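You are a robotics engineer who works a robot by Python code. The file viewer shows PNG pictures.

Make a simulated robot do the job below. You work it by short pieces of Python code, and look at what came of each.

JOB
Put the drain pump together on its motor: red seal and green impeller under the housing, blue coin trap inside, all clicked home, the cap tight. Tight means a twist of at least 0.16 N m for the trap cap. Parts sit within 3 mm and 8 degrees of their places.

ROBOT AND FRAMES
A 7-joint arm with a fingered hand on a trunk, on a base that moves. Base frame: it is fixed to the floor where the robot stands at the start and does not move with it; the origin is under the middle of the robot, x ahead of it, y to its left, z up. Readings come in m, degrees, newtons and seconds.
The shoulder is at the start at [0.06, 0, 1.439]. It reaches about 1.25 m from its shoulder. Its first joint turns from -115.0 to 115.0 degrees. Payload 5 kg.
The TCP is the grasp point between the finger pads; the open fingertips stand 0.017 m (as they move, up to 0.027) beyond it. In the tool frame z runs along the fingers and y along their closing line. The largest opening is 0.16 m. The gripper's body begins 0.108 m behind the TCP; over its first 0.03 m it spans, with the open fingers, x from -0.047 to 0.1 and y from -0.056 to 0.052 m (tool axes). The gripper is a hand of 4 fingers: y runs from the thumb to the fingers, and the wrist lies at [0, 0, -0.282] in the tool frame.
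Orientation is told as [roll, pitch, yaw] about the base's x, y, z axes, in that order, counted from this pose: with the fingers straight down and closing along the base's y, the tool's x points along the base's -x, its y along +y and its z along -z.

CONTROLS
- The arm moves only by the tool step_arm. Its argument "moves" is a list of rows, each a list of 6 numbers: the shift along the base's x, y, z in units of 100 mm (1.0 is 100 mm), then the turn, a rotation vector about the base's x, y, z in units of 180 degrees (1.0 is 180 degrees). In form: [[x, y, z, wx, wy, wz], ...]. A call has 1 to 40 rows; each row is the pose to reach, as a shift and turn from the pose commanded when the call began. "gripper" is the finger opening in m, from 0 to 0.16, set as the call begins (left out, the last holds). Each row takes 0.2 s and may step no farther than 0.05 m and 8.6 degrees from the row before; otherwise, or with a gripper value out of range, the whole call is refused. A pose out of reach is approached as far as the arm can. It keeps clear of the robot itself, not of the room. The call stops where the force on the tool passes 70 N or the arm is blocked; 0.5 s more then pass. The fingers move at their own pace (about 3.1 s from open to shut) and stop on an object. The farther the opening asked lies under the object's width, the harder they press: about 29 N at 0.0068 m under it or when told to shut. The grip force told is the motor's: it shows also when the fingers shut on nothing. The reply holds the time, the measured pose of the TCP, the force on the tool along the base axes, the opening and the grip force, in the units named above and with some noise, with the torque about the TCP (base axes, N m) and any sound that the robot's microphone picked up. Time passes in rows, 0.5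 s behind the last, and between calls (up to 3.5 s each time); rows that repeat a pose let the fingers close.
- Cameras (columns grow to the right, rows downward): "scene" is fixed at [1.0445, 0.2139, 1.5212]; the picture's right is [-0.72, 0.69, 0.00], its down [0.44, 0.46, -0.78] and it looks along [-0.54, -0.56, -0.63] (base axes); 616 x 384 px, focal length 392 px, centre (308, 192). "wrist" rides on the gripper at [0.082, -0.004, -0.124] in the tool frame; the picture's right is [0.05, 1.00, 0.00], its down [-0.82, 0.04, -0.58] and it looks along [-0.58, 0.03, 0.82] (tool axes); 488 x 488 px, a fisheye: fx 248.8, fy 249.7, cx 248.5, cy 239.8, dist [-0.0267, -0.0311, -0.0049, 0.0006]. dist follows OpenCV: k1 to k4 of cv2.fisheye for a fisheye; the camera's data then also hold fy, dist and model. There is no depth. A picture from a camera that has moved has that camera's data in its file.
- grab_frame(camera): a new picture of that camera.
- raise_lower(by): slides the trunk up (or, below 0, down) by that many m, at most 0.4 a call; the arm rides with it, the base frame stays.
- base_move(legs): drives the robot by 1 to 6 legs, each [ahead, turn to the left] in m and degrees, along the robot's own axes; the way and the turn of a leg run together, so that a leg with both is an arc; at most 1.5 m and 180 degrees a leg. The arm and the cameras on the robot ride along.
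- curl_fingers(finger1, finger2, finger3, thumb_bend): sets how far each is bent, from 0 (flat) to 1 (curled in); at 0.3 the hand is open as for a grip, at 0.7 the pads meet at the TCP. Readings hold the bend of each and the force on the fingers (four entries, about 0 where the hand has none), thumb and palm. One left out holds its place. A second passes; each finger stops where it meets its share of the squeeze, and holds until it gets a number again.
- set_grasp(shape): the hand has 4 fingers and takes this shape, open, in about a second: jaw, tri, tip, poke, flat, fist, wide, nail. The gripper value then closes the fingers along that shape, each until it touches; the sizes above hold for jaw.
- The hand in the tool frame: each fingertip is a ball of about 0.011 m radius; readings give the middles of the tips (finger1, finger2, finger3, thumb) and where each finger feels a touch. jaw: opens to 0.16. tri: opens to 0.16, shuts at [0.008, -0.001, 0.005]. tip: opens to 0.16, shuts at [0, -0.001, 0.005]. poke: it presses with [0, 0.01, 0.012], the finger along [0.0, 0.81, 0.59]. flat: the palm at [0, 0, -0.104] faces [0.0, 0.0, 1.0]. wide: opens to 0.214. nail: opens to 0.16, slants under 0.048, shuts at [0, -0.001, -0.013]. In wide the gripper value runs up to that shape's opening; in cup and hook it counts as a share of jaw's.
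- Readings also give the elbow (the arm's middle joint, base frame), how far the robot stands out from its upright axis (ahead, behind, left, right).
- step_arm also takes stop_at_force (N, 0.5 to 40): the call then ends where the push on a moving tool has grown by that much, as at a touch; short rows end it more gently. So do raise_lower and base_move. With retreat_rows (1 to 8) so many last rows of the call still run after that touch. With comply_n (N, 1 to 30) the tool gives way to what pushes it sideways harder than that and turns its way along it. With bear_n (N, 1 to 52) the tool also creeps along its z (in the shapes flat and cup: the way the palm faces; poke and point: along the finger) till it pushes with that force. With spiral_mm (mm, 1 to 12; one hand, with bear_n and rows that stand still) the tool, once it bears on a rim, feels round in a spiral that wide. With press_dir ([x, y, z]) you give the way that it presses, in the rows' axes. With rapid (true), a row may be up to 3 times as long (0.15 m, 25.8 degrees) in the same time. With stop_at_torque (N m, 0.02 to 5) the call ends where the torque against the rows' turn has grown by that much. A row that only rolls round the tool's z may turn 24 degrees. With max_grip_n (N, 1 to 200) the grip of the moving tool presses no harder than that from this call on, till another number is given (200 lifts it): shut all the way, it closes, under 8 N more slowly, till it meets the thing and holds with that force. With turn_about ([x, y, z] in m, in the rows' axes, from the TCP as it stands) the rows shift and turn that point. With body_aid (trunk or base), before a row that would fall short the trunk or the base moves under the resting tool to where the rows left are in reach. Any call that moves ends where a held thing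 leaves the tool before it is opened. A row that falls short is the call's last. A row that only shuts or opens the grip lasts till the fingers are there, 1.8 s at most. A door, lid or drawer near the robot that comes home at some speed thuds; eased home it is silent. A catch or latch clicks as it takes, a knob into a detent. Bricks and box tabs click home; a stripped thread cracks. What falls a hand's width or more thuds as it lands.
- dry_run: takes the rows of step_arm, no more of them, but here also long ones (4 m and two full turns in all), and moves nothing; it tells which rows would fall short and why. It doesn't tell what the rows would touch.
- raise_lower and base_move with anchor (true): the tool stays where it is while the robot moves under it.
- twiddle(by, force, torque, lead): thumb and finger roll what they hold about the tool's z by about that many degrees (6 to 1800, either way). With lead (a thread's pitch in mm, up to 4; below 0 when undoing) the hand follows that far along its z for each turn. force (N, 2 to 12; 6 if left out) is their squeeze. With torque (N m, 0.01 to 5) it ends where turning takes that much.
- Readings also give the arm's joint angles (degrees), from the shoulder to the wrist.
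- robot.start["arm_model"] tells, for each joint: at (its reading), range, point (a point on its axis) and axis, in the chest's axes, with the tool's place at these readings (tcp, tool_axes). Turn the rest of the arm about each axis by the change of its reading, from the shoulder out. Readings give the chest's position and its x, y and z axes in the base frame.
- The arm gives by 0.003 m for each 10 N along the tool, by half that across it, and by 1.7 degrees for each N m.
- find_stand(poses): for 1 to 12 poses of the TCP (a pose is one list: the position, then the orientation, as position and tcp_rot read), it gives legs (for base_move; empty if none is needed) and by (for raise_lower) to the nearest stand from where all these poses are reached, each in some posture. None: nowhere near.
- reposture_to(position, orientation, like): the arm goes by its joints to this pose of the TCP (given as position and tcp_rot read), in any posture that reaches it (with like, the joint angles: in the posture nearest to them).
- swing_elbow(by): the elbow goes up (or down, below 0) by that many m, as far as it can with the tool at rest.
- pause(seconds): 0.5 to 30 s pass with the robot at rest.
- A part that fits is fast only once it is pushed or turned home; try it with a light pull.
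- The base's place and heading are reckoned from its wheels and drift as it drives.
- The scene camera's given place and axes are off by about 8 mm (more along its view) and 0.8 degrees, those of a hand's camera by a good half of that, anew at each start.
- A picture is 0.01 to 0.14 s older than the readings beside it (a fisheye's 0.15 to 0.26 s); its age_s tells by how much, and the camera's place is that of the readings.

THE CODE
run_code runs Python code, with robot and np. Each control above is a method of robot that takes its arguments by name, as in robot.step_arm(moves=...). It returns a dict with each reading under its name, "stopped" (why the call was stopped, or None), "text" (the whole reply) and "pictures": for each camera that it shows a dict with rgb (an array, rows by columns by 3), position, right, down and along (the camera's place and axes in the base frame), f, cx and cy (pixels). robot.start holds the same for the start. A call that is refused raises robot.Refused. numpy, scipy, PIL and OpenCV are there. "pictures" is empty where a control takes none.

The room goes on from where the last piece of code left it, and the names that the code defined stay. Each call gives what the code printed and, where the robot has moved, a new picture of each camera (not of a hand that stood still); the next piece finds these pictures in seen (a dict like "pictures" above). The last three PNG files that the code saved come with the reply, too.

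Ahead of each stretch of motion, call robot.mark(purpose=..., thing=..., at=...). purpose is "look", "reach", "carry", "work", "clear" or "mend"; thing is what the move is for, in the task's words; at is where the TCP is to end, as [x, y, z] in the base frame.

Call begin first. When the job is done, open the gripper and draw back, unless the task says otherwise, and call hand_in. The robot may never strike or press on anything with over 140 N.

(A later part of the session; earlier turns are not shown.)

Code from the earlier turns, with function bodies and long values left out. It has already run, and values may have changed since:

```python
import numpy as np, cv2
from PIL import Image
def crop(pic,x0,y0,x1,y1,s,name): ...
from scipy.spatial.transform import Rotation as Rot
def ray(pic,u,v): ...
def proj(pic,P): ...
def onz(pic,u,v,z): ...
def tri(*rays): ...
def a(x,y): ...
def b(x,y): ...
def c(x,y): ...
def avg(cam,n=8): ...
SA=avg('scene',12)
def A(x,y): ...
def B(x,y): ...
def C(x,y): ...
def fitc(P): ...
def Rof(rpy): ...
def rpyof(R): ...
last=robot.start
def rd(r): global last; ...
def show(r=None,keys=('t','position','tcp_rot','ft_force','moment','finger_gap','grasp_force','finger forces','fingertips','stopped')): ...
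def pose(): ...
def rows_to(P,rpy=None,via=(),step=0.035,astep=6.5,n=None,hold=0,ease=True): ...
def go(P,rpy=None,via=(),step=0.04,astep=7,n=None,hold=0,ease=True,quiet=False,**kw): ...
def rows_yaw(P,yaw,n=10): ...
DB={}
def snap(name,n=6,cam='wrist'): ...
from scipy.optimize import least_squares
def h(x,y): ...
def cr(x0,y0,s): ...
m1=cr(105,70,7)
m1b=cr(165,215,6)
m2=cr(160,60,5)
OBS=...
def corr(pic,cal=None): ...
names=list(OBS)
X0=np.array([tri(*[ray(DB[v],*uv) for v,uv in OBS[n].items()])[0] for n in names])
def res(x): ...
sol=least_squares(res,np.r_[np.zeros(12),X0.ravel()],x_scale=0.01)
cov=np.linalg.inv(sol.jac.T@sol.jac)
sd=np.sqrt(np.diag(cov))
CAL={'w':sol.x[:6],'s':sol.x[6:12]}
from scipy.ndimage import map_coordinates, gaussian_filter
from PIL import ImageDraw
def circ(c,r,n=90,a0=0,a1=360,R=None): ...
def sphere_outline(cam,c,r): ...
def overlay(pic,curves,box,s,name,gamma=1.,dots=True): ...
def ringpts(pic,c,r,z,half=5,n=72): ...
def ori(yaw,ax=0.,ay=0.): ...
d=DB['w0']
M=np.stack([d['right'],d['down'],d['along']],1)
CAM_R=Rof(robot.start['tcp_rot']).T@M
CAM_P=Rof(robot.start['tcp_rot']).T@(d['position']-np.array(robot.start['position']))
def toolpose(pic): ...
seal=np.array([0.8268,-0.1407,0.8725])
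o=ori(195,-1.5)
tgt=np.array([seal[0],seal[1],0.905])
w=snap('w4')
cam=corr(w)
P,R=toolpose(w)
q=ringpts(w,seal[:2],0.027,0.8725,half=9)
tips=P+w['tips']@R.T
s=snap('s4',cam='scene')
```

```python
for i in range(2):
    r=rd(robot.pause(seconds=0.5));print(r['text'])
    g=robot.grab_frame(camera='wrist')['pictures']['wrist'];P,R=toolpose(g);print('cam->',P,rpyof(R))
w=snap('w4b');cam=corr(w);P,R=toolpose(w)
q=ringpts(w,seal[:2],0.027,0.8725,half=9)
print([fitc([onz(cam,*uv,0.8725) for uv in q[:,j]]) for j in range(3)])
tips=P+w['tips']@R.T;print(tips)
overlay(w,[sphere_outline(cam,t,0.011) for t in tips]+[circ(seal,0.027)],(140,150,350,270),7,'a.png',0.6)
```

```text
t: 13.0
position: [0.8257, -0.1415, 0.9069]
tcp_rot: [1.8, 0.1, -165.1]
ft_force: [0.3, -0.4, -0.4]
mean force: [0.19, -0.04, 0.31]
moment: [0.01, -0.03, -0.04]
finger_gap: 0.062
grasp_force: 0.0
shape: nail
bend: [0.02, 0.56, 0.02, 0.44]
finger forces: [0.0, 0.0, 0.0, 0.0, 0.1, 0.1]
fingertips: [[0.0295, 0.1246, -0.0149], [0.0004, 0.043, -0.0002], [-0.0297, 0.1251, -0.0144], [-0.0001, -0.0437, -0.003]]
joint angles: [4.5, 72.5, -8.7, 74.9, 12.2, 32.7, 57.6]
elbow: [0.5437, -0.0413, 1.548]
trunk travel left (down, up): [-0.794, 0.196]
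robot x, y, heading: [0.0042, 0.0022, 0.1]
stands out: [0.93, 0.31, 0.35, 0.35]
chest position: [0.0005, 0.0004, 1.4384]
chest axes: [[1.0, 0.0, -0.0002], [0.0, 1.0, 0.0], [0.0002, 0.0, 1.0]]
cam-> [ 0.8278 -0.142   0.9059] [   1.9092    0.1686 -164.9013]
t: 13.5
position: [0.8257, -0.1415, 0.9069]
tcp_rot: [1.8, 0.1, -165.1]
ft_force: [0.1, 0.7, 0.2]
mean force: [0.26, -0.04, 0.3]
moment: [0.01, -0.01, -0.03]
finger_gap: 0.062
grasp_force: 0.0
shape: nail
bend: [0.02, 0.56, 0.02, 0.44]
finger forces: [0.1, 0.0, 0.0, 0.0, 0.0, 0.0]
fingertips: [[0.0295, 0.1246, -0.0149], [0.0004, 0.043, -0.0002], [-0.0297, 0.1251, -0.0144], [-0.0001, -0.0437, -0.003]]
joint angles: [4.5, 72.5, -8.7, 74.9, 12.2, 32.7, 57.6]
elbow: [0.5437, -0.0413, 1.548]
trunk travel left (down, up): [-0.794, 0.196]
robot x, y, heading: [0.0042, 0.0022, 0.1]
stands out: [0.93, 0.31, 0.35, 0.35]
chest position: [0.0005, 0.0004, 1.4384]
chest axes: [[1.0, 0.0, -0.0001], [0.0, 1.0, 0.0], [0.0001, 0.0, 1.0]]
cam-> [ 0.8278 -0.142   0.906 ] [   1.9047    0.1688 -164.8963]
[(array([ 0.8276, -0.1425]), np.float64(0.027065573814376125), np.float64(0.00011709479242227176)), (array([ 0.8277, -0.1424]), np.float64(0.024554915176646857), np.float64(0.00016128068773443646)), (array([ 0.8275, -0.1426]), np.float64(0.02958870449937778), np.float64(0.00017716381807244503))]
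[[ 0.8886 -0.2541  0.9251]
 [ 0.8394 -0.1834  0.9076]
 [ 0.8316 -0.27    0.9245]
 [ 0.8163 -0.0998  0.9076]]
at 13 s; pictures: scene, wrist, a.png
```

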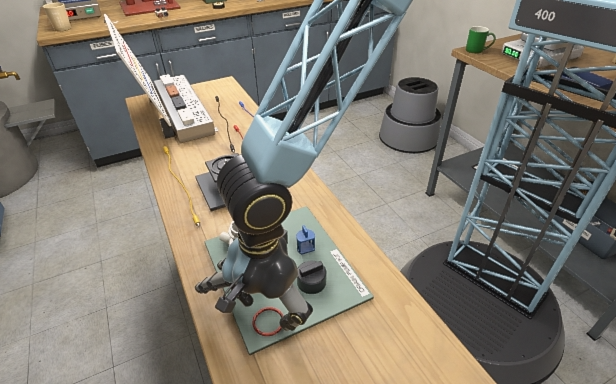

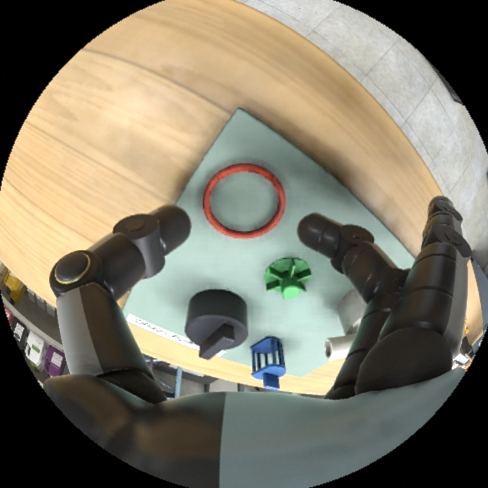

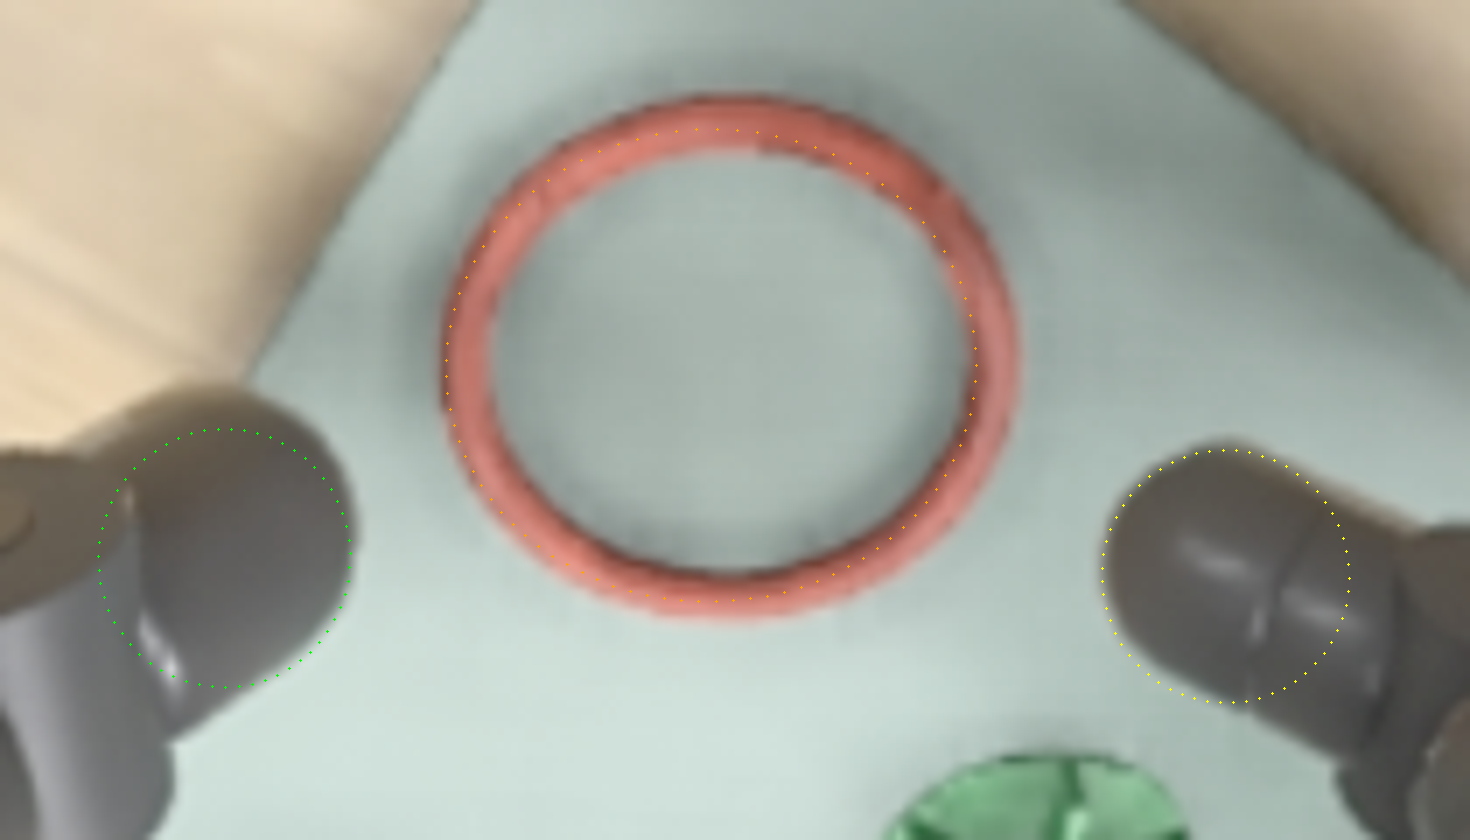

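```python
def rel(d,w=(0,0,0),n=1,hold=0,quiet=False,**kw):
    d=np.array(d,float);w=np.array(w,float)
    rows=[[*map(float,d*10*t),*map(float,w/180*t)] for t in np.arange(1,n+1)/n]
    rows+=[rows[-1]]*hold
    r=rd(robot.step_arm(moves=rows,**kw))
    if not quiet: brief(r)
    return r
def brief(r):
    skip=('trunk','robot x','stands','chest','elbow','shape')
    print('\n'.join(l for l in r['text'].split('\n') if not l.startswith(skip)))
    if r.get('stopped'):print('STOP:',r['stopped'])
rel((0,-0.0003,-0.034),n=10,stop_at_force=2.0)
w=snap('w5');cam=corr(w);P,R=toolpose(w);print(P,rpyof(R))
tips=P+w['tips']@R.T;print(tips)
overlay(w,[sphere_outline(cam,t,0.011) for t in tips]+[circ((0.8276,-0.1425,0.8725),0.027)],(140,160,350,290),7,'a.png',0.6)
```

```text
t: 15.7
position: [0.827, -0.1414, 0.8814]
tcp_rot: [1.7, 0.1, -165.0]
ft_force: [0.0, -0.2, 2.4]
moment: [0.09, 0.0, 0.0]
finger_gap: 0.0623
grasp_force: 0.1
bend: [0.02, 0.56, 0.02, 0.45]
finger forces: [0.1, 0.1, 0.1, 0.0, 2.4, 0.1]
fingertips: [[0.0295, 0.1246, -0.0149], [0.0004, 0.043, -0.0002], [-0.0297, 0.1251, -0.0144], [-0.0007, -0.044, -0.0017]]
touch: [-, -, -, [-0.0017, -0.046, 0.0131]]
joint angles: [4.8, 75.0, -8.5, 72.9, 12.5, 32.3, 57.4]
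joints allow a turn about the tool's z of: [140.0, -270.0]
stopped in row 9: the force on the tool changed by as much as was asked; the commanded pose now lies on the row's line, as far along as the tool got
STOP: stopped in row 9: the force on the tool changed by as much as was asked; the commanded pose now lies on the row's line, as far along as the tool got
[ 0.8279 -0.1424  0.8833] [   1.7363    0.1201 -164.9733]
[[ 0.8885 -0.2546  0.902 ]
 [ 0.8394 -0.1838  0.8848]
 [ 0.8315 -0.2704  0.9014]
 [ 0.8158 -0.1     0.8836]]
at 16 s; pictures: scene, wrist, a.png
```

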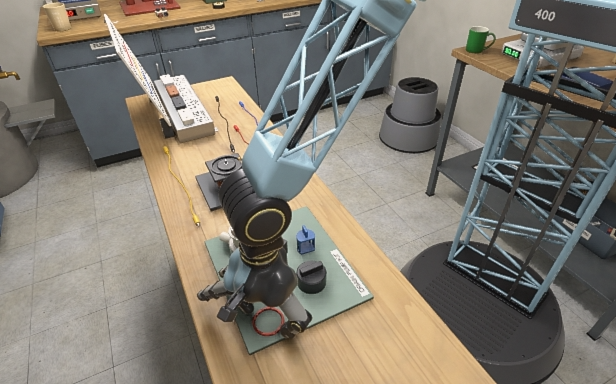

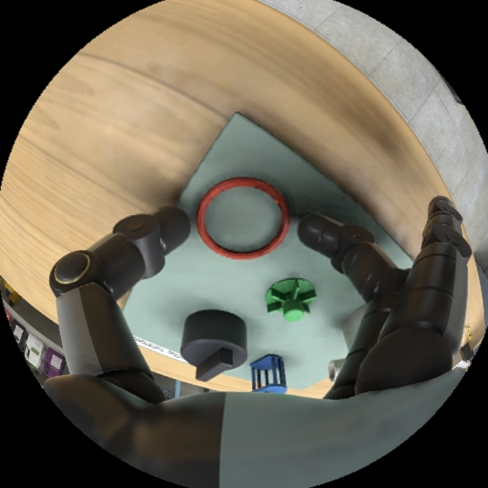

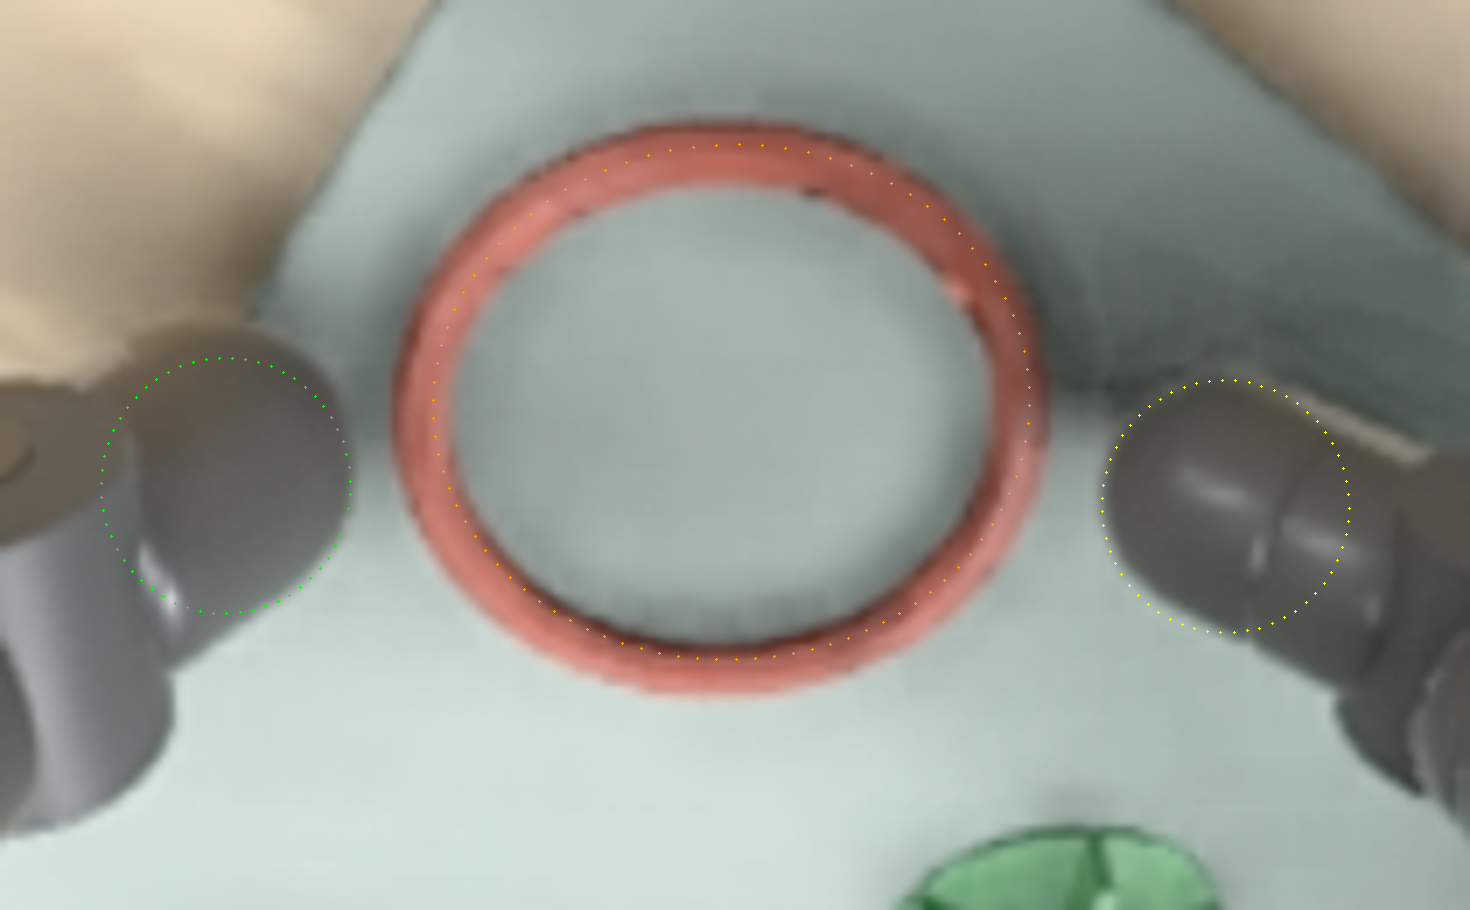

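```python
robot.mark(purpose='reach',thing='red seal',at=[0.827,-0.1414,0.876])
p0,Rc=pose();wv=Rot.from_matrix(Rof((0,0,195))@Rc.T).as_rotvec(degrees=True)
rel((0,0,0),wv,n=2,hold=6,gripper=0.054,bear_n=3,max_grip_n=5)
w=snap('w6');cam=corr(w);P,R=toolpose(w);print(P,rpyof(R))
tips=P+w['tips']@R.T;print(tips)
overlay(w,[sphere_outline(cam,t,0.011) for t in tips]+[circ((0.8276,-0.1425,0.8725),0.027)],(140,160,350,290),7,'a.png',0.6)
```

```text
t: 17.8
position: [0.8266, -0.1405, 0.8775]
tcp_rot: [-0.2, 0.0, -165.0]
ft_force: [-0.5, -0.1, -0.8]
mean force: [0.05, 0.07, -0.03]
moment: [-0.02, -0.02, -0.02]
finger_gap: 0.0545
grasp_force: 0.0
bend: [0.03, 0.59, 0.03, 0.42]
finger forces: [0.1, 0.0, 0.0, 0.0, 0.0, 0.0]
fingertips: [[0.0302, 0.1205, -0.0113], [-0.0003, 0.0371, -0.0068], [-0.0292, 0.121, -0.0122], [-0.0002, -0.0399, -0.009]]
joint angles: [6.2, 75.6, -7.1, 71.9, 12.8, 33.3, 56.2]
joints allow a turn about the tool's z of: [140.0, -270.0]
[ 0.8273 -0.1405  0.8772] [  -0.0872    0.074  -165.0495]
[[ 0.8875 -0.2492  0.8884]
 [ 0.8365 -0.1764  0.884 ]
 [ 0.8302 -0.265   0.8892]
 [ 0.8168 -0.102   0.8863]]
at 18 s; pictures: scene, wrist, a.png
```

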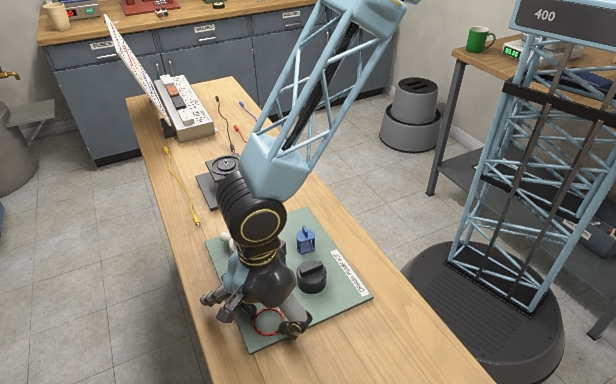

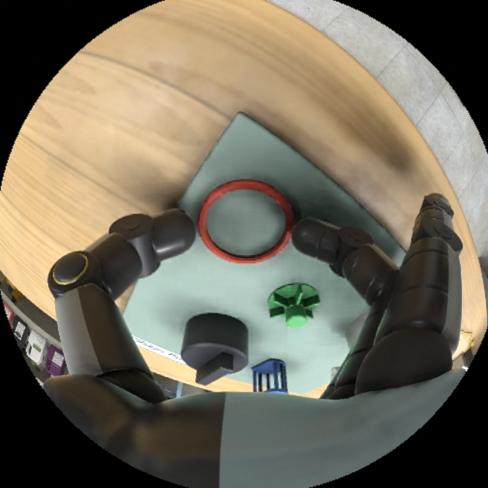

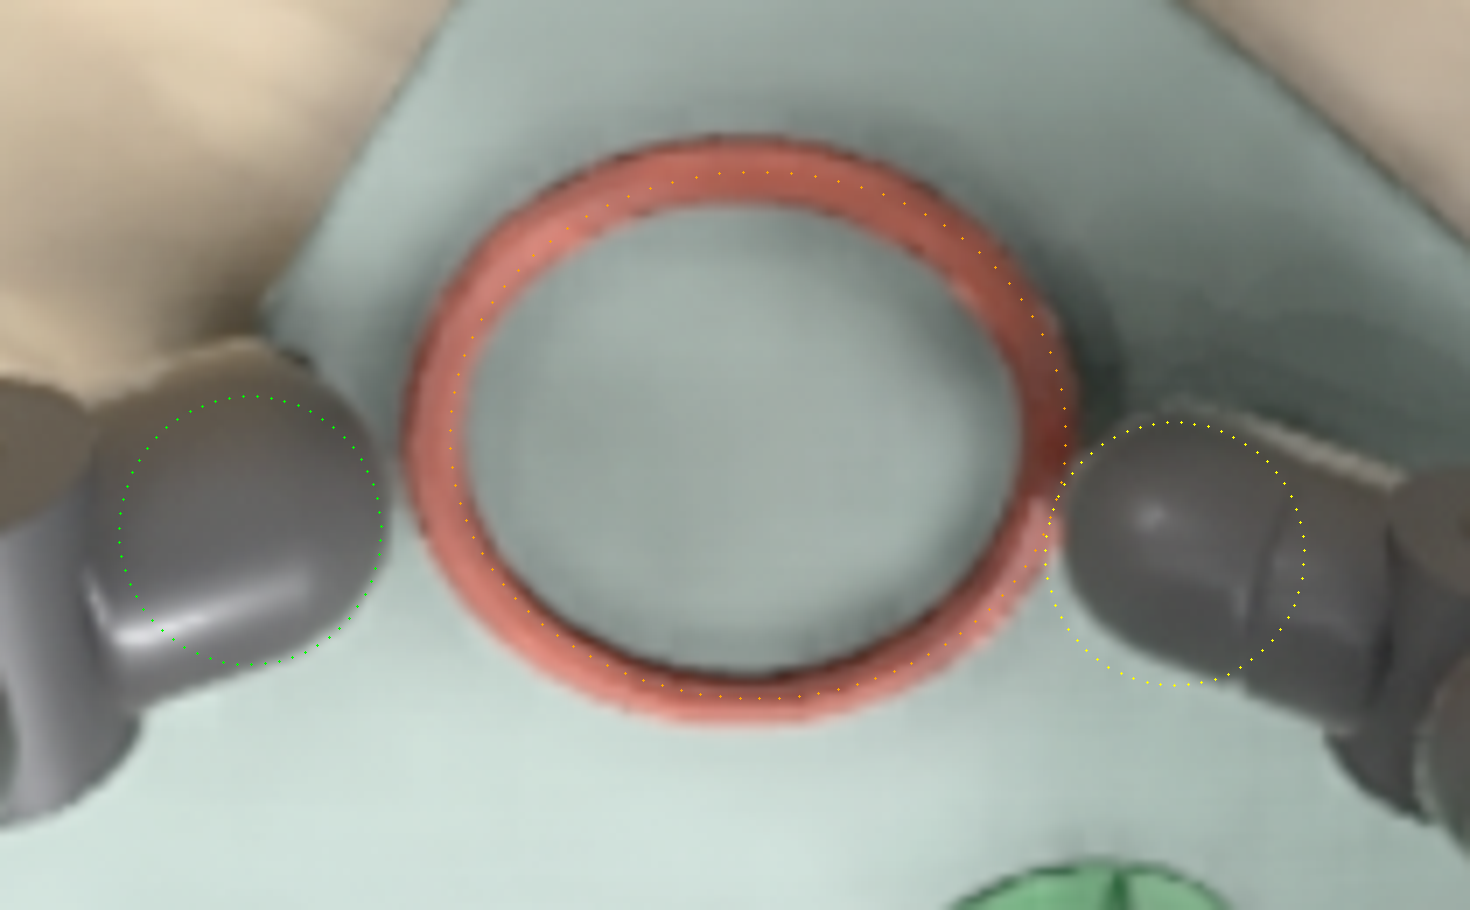

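```python
rel((0,0,0),n=1,hold=6,bear_n=3)
def look(name,ring=None,box=(140,160,350,290),s=7,fn='a.png'):
    w=snap(name);P,R=toolpose(w);tips=P+w['tips']@R.T
    print('cam pose',P,rpyof(R))
    overlay(w,[sphere_outline(corr(w),t,0.011) for t in tips]+(ring or []),box,s,fn,0.6);return w
w=look('w7')
```

```text
t: 19.4
position: [0.827, -0.1417, 0.874]
tcp_rot: [-0.3, 0.0, -165.0]
ft_force: [-0.8, 1.1, 2.6]
mean force: [0.18, 0.3, 1.82]
moment: [0.05, 0.0, 0.02]
finger_gap: 0.0544
grasp_force: 0.1
bend: [0.05, 0.59, 0.05, 0.42]
finger forces: [0.0, 0.6, 0.1, 0.0, 2.3, 0.1]
fingertips: [[0.0304, 0.1195, -0.0094], [-0.0003, 0.0371, -0.0068], [-0.0303, 0.1187, -0.0091], [-0.0002, -0.0399, -0.009]]
touch: [-, [-0.0009, 0.0302, -0.0001], -, [-0.0016, -0.0353, 0.005]]
joint angles: [6.3, 76.0, -7.1, 71.5, 12.9, 33.3, 56.1]
joints allow a turn about the tool's z of: [140.0, -270.0]
cam pose [ 0.8273 -0.1404  0.8748] [  -0.1809    0.1313 -165.0056]
at 19 s; pictures: scene, wrist, a.png
```

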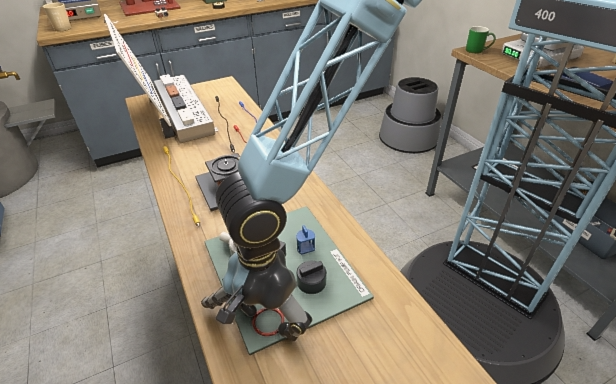

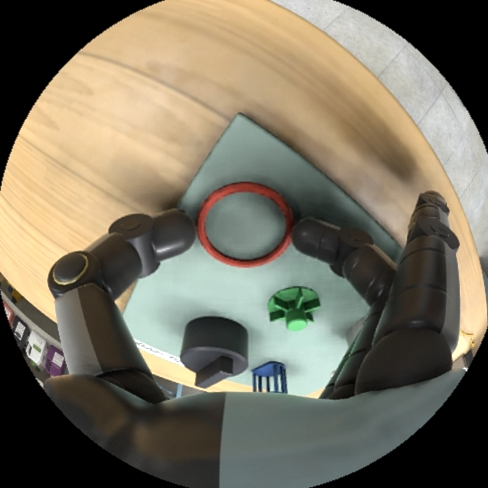

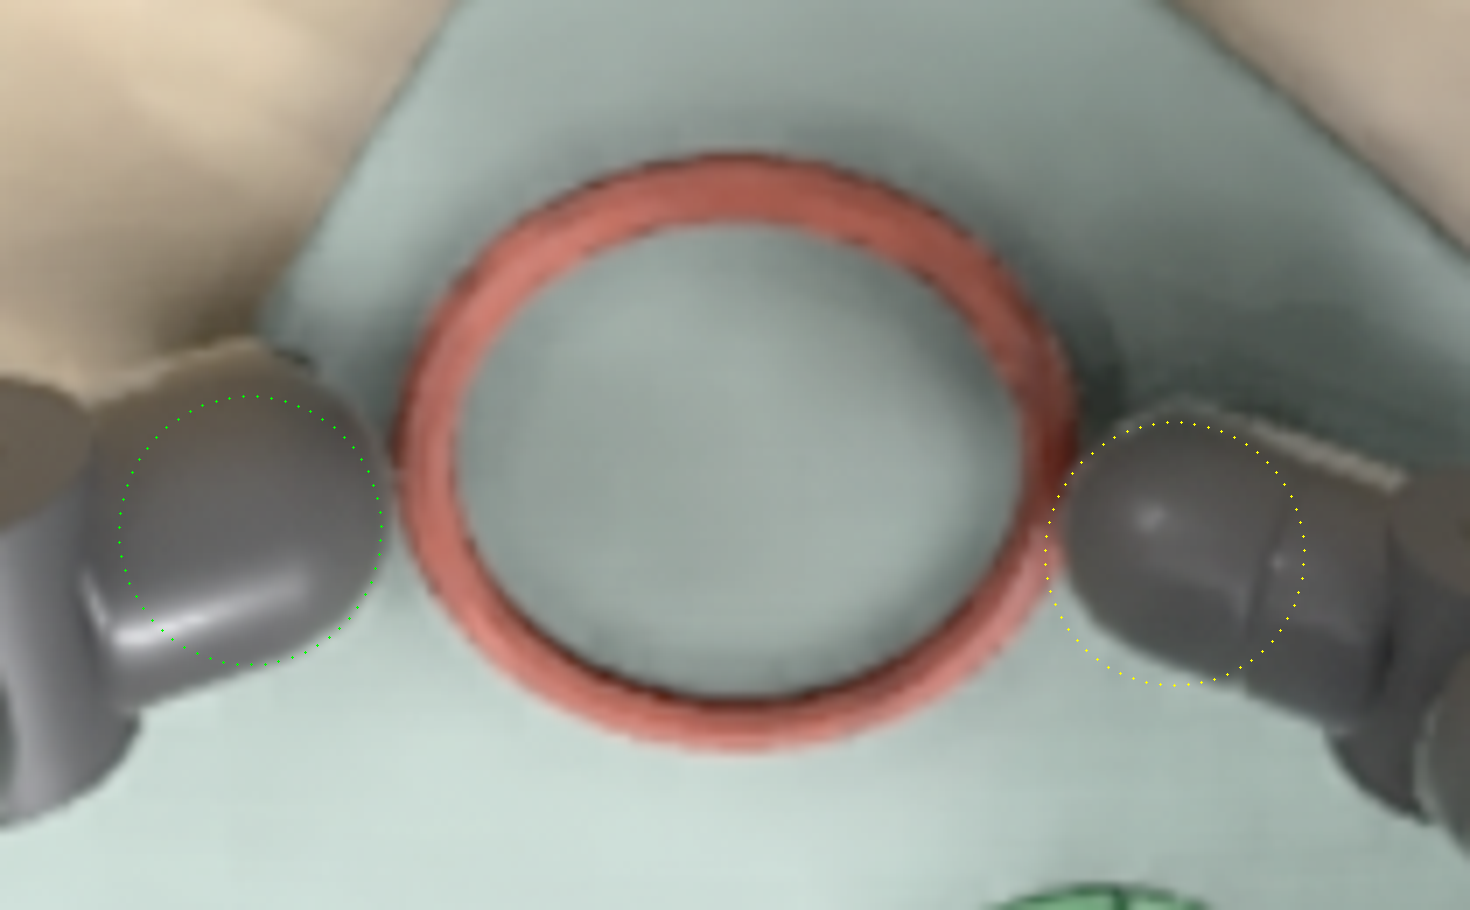

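```python
robot.mark(purpose='reach',thing='red seal',at=[0.8273,-0.1428,0.872])
p0,Rc=pose()
d=Rc@np.array([0,0.0013,0])
rel(d,n=1,hold=5,bear_n=7)
rel((0,0,0),n=1,hold=3,gripper=0.0,max_grip_n=6,bear_n=7)
w=look('w8')
```

```text
t: 20.9
position: [0.8282, -0.1434, 0.8729]
tcp_rot: [-0.3, 0.1, -165.0]
ft_force: [0.0, 0.7, 6.9]
mean force: [-0.37, 1.2, 5.96]
moment: [0.17, 0.02, -0.02]
finger_gap: 0.0537
grasp_force: 0.1
bend: [0.05, 0.59, 0.05, 0.42]
finger forces: [0.0, 2.3, 0.0, 0.1, 5.3, 0.0]
fingertips: [[0.0304, 0.1195, -0.0094], [-0.0003, 0.0371, -0.0068], [-0.0303, 0.1187, -0.0091], [0.0013, -0.0399, -0.0101]]
touch: [-, [-0.0013, 0.033, 0.004], -, [-0.0016, -0.0352, 0.0048]]
joint angles: [6.4, 76.2, -7.0, 71.2, 12.9, 33.4, 56.0]
joints allow a turn about the tool's z of: [140.0, -270.0]
t: 22.1
position: [0.8272, -0.143, 0.8716]
tcp_rot: [-0.1, 0.0, -164.9]
ft_force: [-0.6, -0.2, 8.4]
mean force: [-0.79, 0.64, 5.66]
moment: [-0.04, 0.04, 0.08]
finger_gap: 0.0506
grasp_force: 5.1
bend: [0.14, 0.61, 0.1, 0.46]
finger forces: [0.1, 3.0, 1.3, 0.1, 7.4, 0.0]
fingertips: [[0.0297, 0.1094, -0.0016], [-0.0001, 0.035, -0.0095], [-0.0303, 0.1144, -0.0064], [0.0004, -0.0386, -0.0115]]
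touch: [-, [-0.0021, 0.0282, -0.0025], [-0.03, 0.1152, 0.0028], [-0.0006, -0.0295, -0.003]]
joint angles: [6.3, 76.4, -7.2, 71.0, 12.8, 33.4, 56.2]
joints allow a turn about the tool's z of: [140.0, -270.0]
cam pose [ 0.8282 -0.1435  0.8726] [   0.064     0.0445 -164.9312]
at 22 s; pictures: scene, wrist, a.png
```

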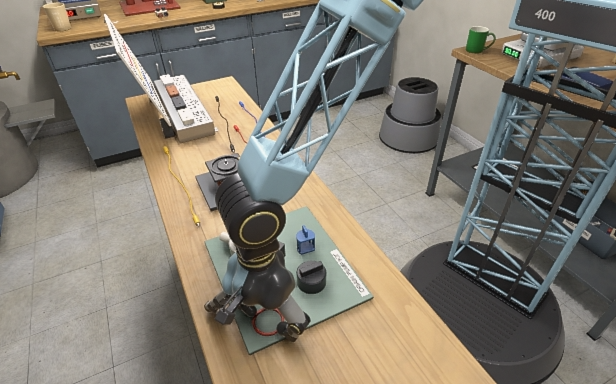

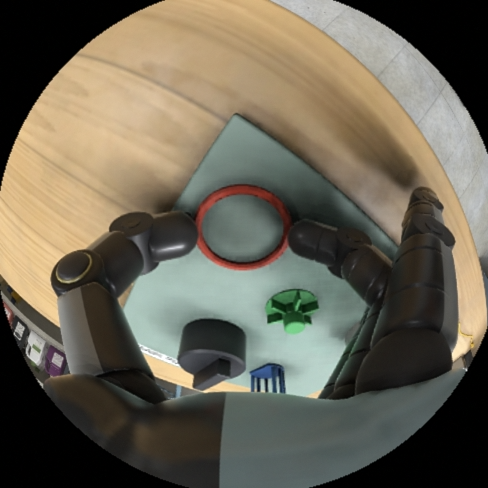

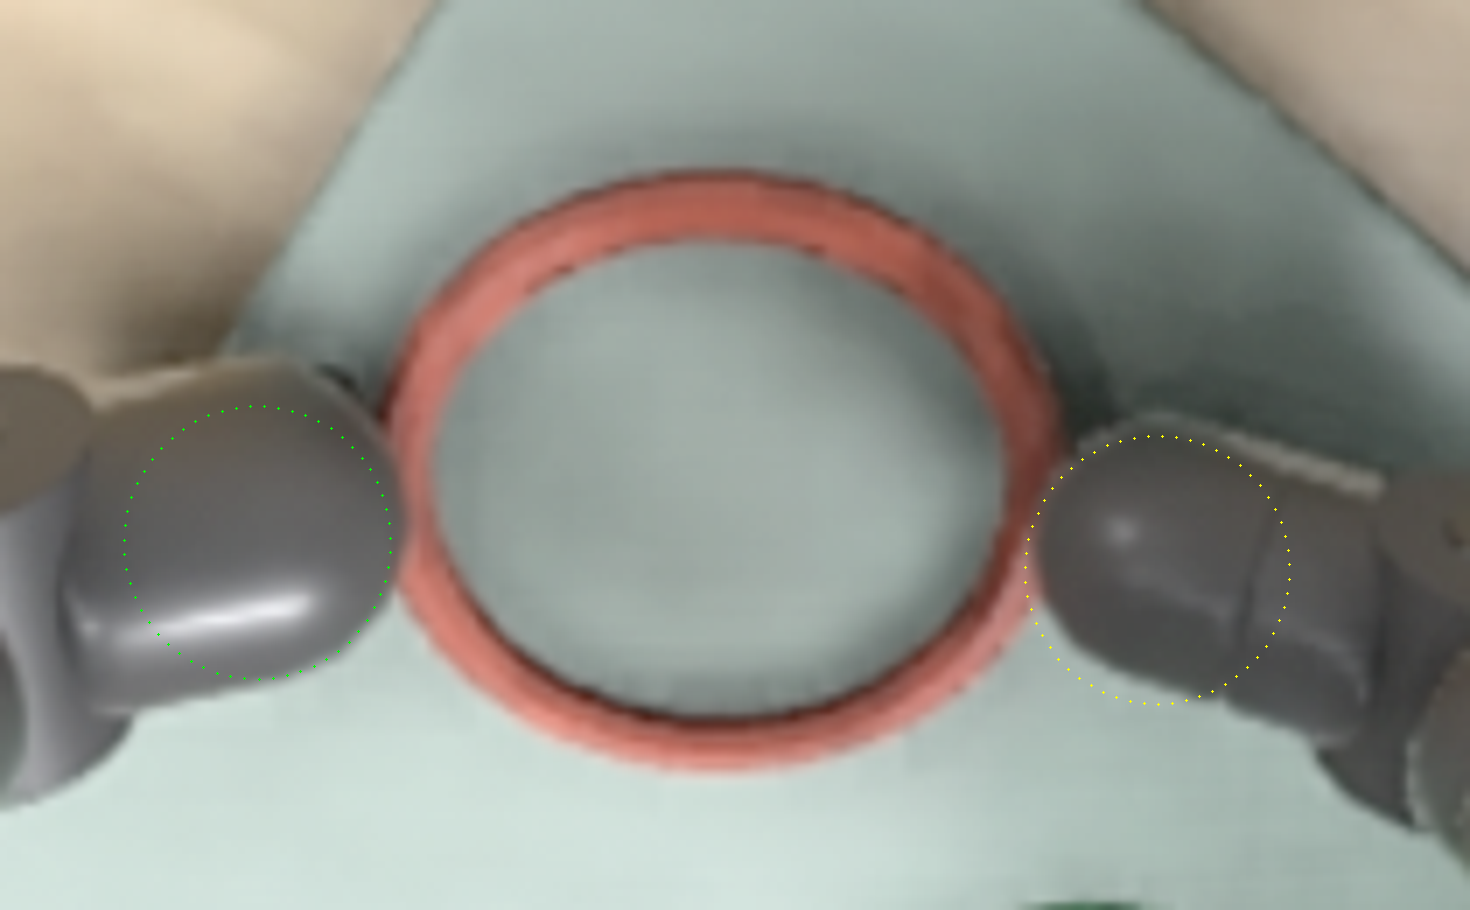

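```python
robot.mark(purpose='carry',thing='red seal',at=[0.641,-0.536,0.94])
rel((0,0,0.014),n=3,hold=1)
w=look('w9')
s=snap('s9',cam='scene');crop(s,220,270,330,360,9,'b.png')
```

```text
t: 23.4
position: [0.827, -0.142, 0.8831]
tcp_rot: [-0.2, 0.0, -165.0]
ft_force: [-0.1, 0.2, 0.6]
moment: [-0.02, 0.02, 0.0]
finger_gap: 0.0503
grasp_force: 6.1
bend: [0.18, 0.62, 0.24, 0.46]
finger forces: [0.0, 4.4, 0.2, 0.1, 4.6, 0.0]
fingertips: [[0.0306, 0.1057, -0.0006], [0.0003, 0.0343, -0.0105], [-0.0297, 0.0974, 0.0033], [0.0001, -0.0375, -0.0118]]
touch: [-, [-0.0012, 0.0283, 0.0004], -, [-0.004, -0.0298, 0.0008]]
joint angles: [6.3, 75.2, -7.2, 72.1, 12.9, 33.5, 56.1]
joints allow a turn about the tool's z of: [140.0, -270.0]
cam pose [ 0.8278 -0.1426  0.8822] [  -0.0077    0.113  -165.0131]
at 23 s; pictures: scene, wrist, a.png, b.png
```

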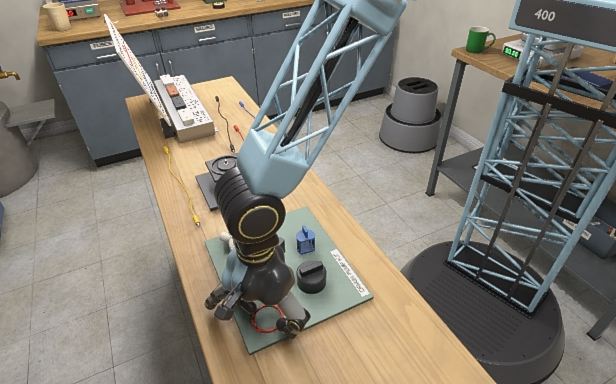

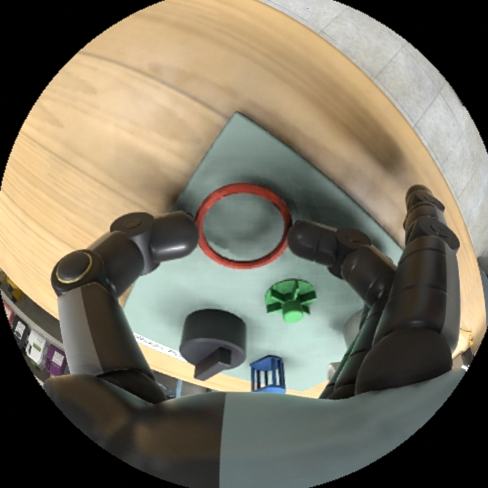

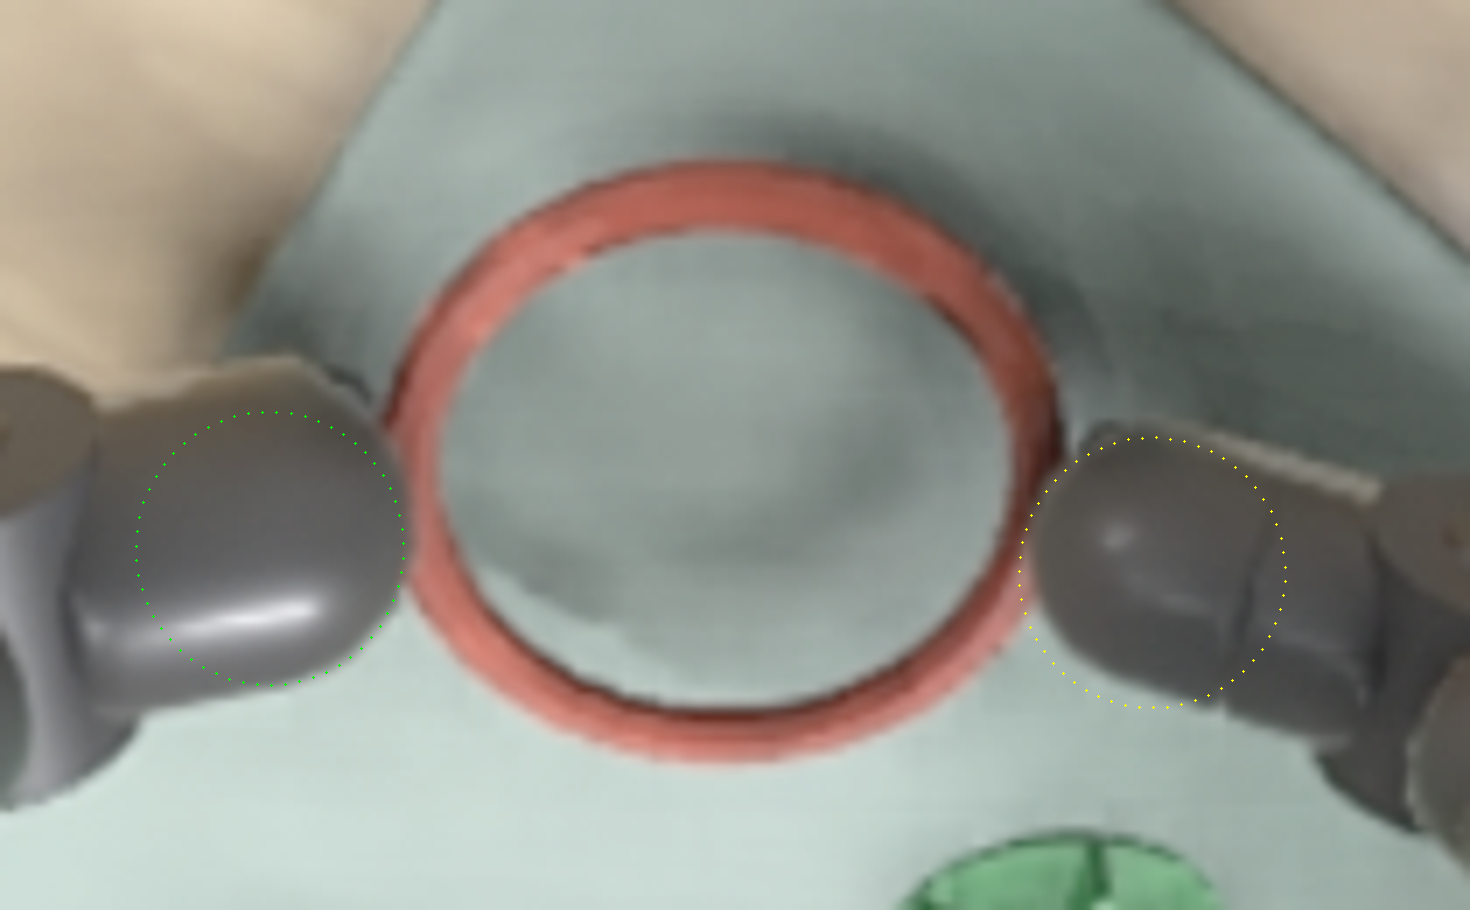

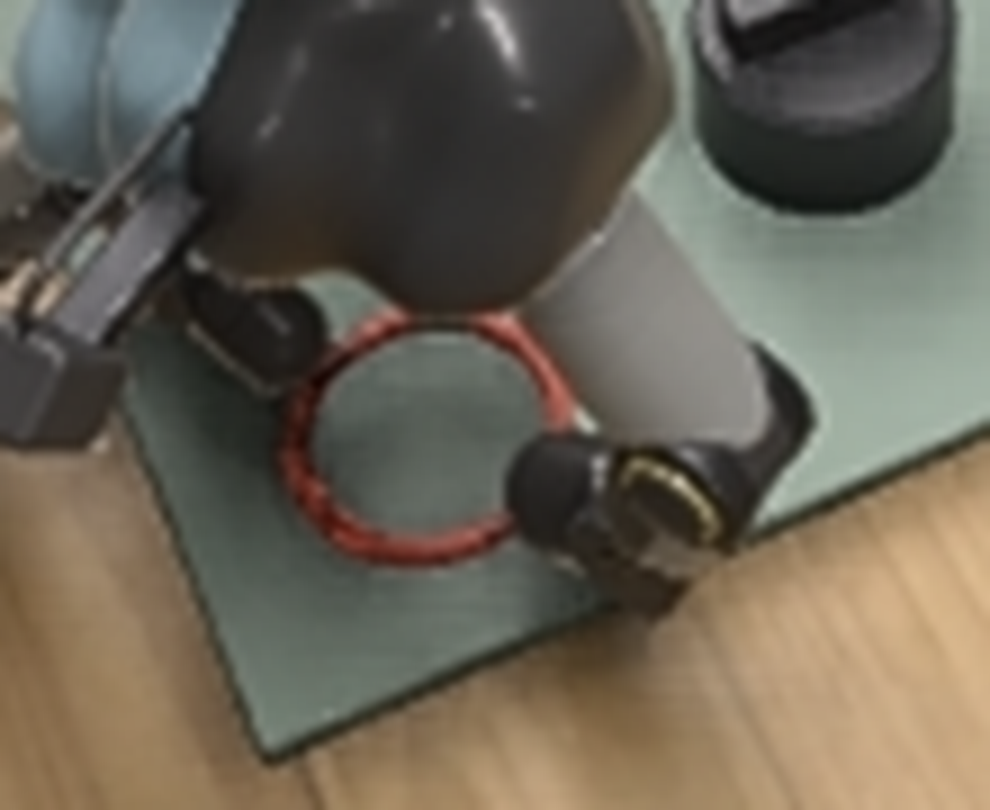

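```python
r=rd(robot.pause(seconds=0.7));brief(r)
def heldring(w,init=(0,0,0,0,0)):
    cam=corr(w);P,R=toolpose(w)
    im=w['rgb'].astype(float);red=im[...,0]-0.5*(im[...,1]+im[...,2])
    x=np.array(init,float)
    def model(x,n=72):
        Rr=Rot.from_rotvec([x[3],x[4],0]).as_matrix()
        return P+circ(x[:3],0.027,n,0,355,Rr)@R.T
    for it in range(2):
        pts=[];idx=[];UV=proj(cam,model(x));cu=UV.mean(0);N=[]
        for i,uv in enumerate(UV):
            tn=UV[(i+1)%72]-UV[i-1];nn=np.array([tn[1],-tn[0]]);nn/=np.linalg.norm(nn);t=np.linspace(-9,9,91)
            g=map_coordinates(red,[uv[1]+t*nn[1],uv[0]+t*nn[0]],order=1)
            if g.max()<35: continue
            m=g>max(g.max()*0.35,28)
            if m[0] or m[-1]: continue
            a_=i*5
            if 60<a_<120 or 240<a_<300: continue
            pts.append(uv+nn*t[m].mean());idx.append(i);N.append(nn)
        pts=np.array(pts);N=np.array(N)
        f=lambda x:((proj(cam,model(x))[idx]-pts)*N).sum(1)
        s=least_squares(f,x,x_scale=[.001]*3+[.03]*2,loss='soft_l1',f_scale=.3);x=s.x
    return x,np.std(s.fun),len(idx)
w=look('w10',box=(140,160,470,290),s=4);print(heldring(w),heldring(DB['w8']),heldring(DB['w5'],(0,0,.01,0,0)))
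```

```text
t: 24.1
position: [0.827, -0.1421, 0.8833]
tcp_rot: [-0.1, 0.0, -165.0]
ft_force: [0.3, -1.0, 0.8]
mean force: [0.09, -0.25, 0.55]
moment: [-0.08, -0.01, 0.03]
finger_gap: 0.0503
grasp_force: 5.9
bend: [0.25, 0.62, 0.26, 0.46]
finger forces: [0.0, 4.4, 0.8, 0.0, 4.6, 0.1]
fingertips: [[0.0303, 0.0966, 0.0041], [0.0003, 0.0343, -0.0105], [-0.0297, 0.0963, 0.004], [0.0001, -0.0375, -0.0118]]
touch: [-, [-0.0016, 0.0285, 0.0004], [-0.0295, 0.0963, 0.0147], [-0.0039, -0.0303, 0.0006]]
joint angles: [6.2, 75.2, -7.3, 72.1, 12.8, 33.5, 56.1]
cam pose [ 0.8278 -0.1432  0.8842] [  -0.0251    0.1197 -165.0036]
(array([-0.0008, -0.0007, -0.0003,  0.0122, -0.0337]), np.float64(0.15549133483029742), 50) (array([-0.0011, -0.0014, -0.0012,  0.0031, -0.0259]), np.float64(0.1656425148674267), 50) (array([-0.0009, -0.0012,  0.0094,  0.0362, -0.0196]), np.float64(0.1511019340713906), 50)
at 24 s; pictures: scene, wrist, a.png
```

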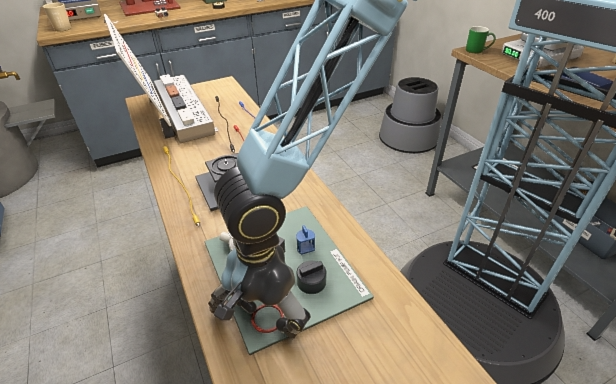

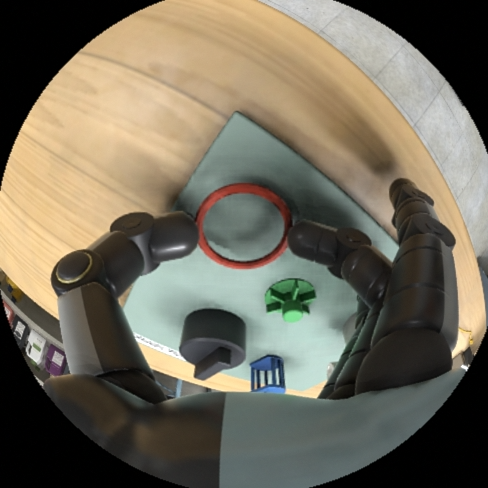

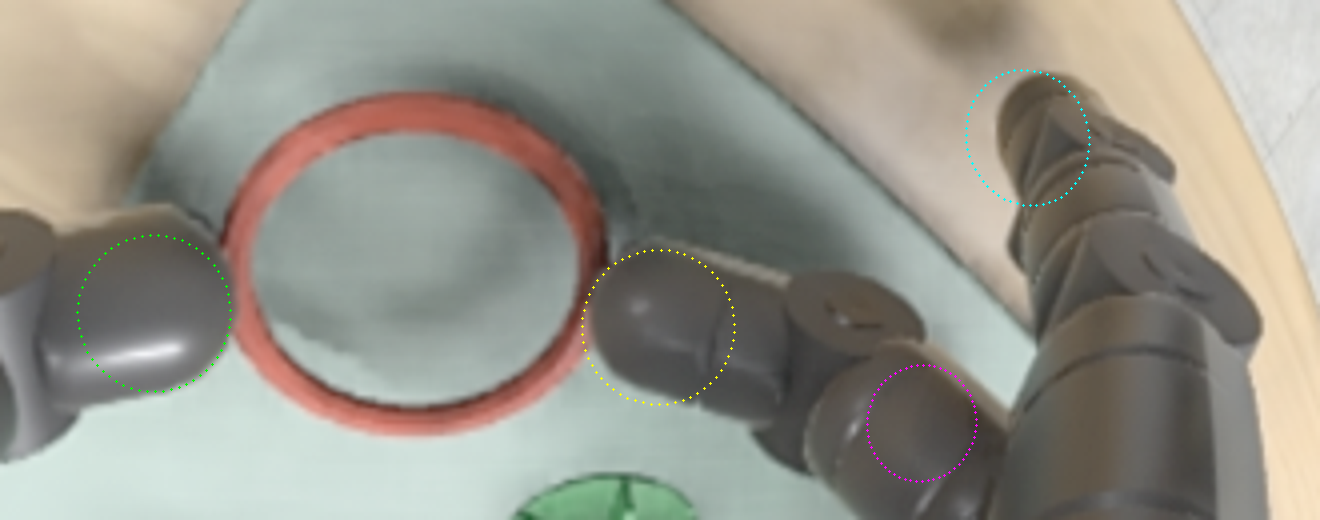

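```python
rel((0,0,0.010),n=4,hold=1,gripper=0.045,max_grip_n=6)
w=look('w11',box=(140,160,470,290),s=4);print(heldring(w))
```

```text
t: 25.3
position: [0.8266, -0.1427, 0.8927]
tcp_rot: [-0.2, 0.0, -165.0]
ft_force: [0.0, 0.6, -0.6]
moment: [0.01, -0.01, -0.01]
finger_gap: 0.0503
grasp_force: 5.8
bend: [0.27, 0.62, 0.27, 0.46]
finger forces: [0.1, 4.4, 0.0, 0.1, 4.7, 0.1]
fingertips: [[0.0297, 0.0961, 0.0042], [0.0003, 0.0343, -0.0105], [-0.0305, 0.0942, 0.0055], [0.0001, -0.0375, -0.0118]]
touch: [-, [-0.0023, 0.0291, -0.0001], -, [-0.004, -0.03, 0.0009]]
joint angles: [6.2, 74.2, -7.3, 72.9, 12.9, 33.7, 56.1]
joints allow a turn about the tool's z of: [140.0, -270.0]
cam pose [ 0.8275 -0.141   0.8918] [  -0.0807    0.1566 -165.0278]
(array([-0.0007, -0.0007, -0.0002,  0.0151, -0.0325]), np.float64(0.15171877305272052), 50)
at 25 s; pictures: scene, wrist, a.png
```

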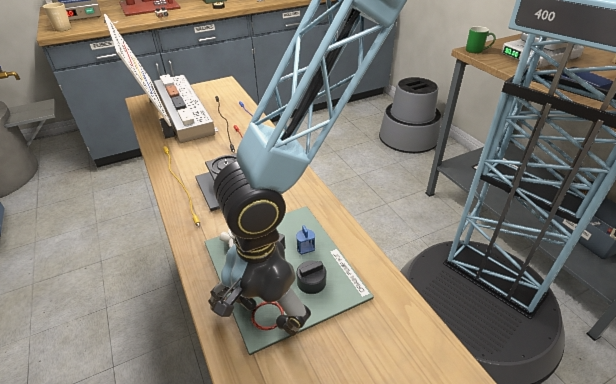

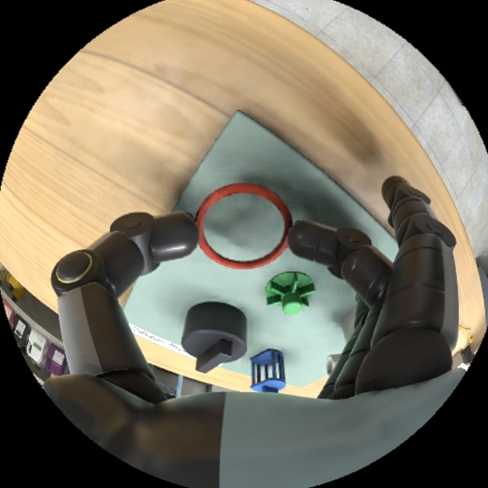

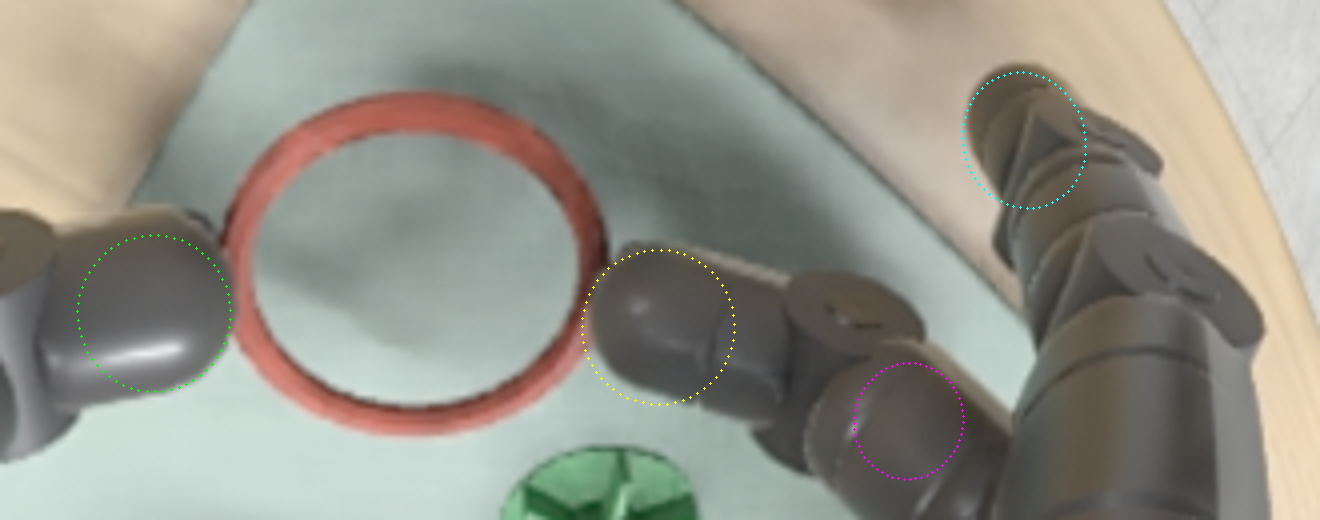

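```python
robot.mark(purpose='carry',thing='red seal',at=[0.641,-0.536,0.937])
go((0.6415,-0.536,0.968),(0,0,195),via=[(0.818,-0.165,0.965),(0.755,-0.30,1.02),(0.66,-0.495,1.005)],step=0.035,hold=1,quiet=True);brief(last)
w=look('w12',box=(140,120,350,300),s=6);print(heldring(w))
s=snap('s12',cam='scene');crop(s,180,110,290,210,9,'b.png')
```

```text
t: 29.8
position: [0.6416, -0.5358, 0.9673]
tcp_rot: [-0.1, 0.2, -164.9]
ft_force: [0.3, -0.5, -0.8]
moment: [0.04, 0.0, 0.01]
finger_gap: 0.0503
grasp_force: 6.2
bend: [0.27, 0.62, 0.27, 0.46]
finger forces: [0.0, 4.3, 0.0, 0.0, 4.3, 0.1]
fingertips: [[0.0297, 0.0961, 0.0042], [0.0003, 0.0343, -0.0105], [-0.0305, 0.0942, 0.0055], [0.0001, -0.0375, -0.0118]]
touch: [-, [-0.0017, 0.0293, -0.0008], -, [-0.0032, -0.0304, 0.0014]]
joint angles: [39.0, 67.7, -6.2, 75.4, 9.7, 37.3, 25.8]
joints allow a turn about the tool's z of: [170.0, -240.0]
cam pose [ 0.6424 -0.5367  0.9665] [   0.053     0.3331 -164.9128]
(array([-0.0014, -0.0008,  0.0032, -0.002 ,  0.0219]), np.float64(0.14835613587341479), 25)
at 30 s; pictures: scene, wrist, a.png, b.png
```

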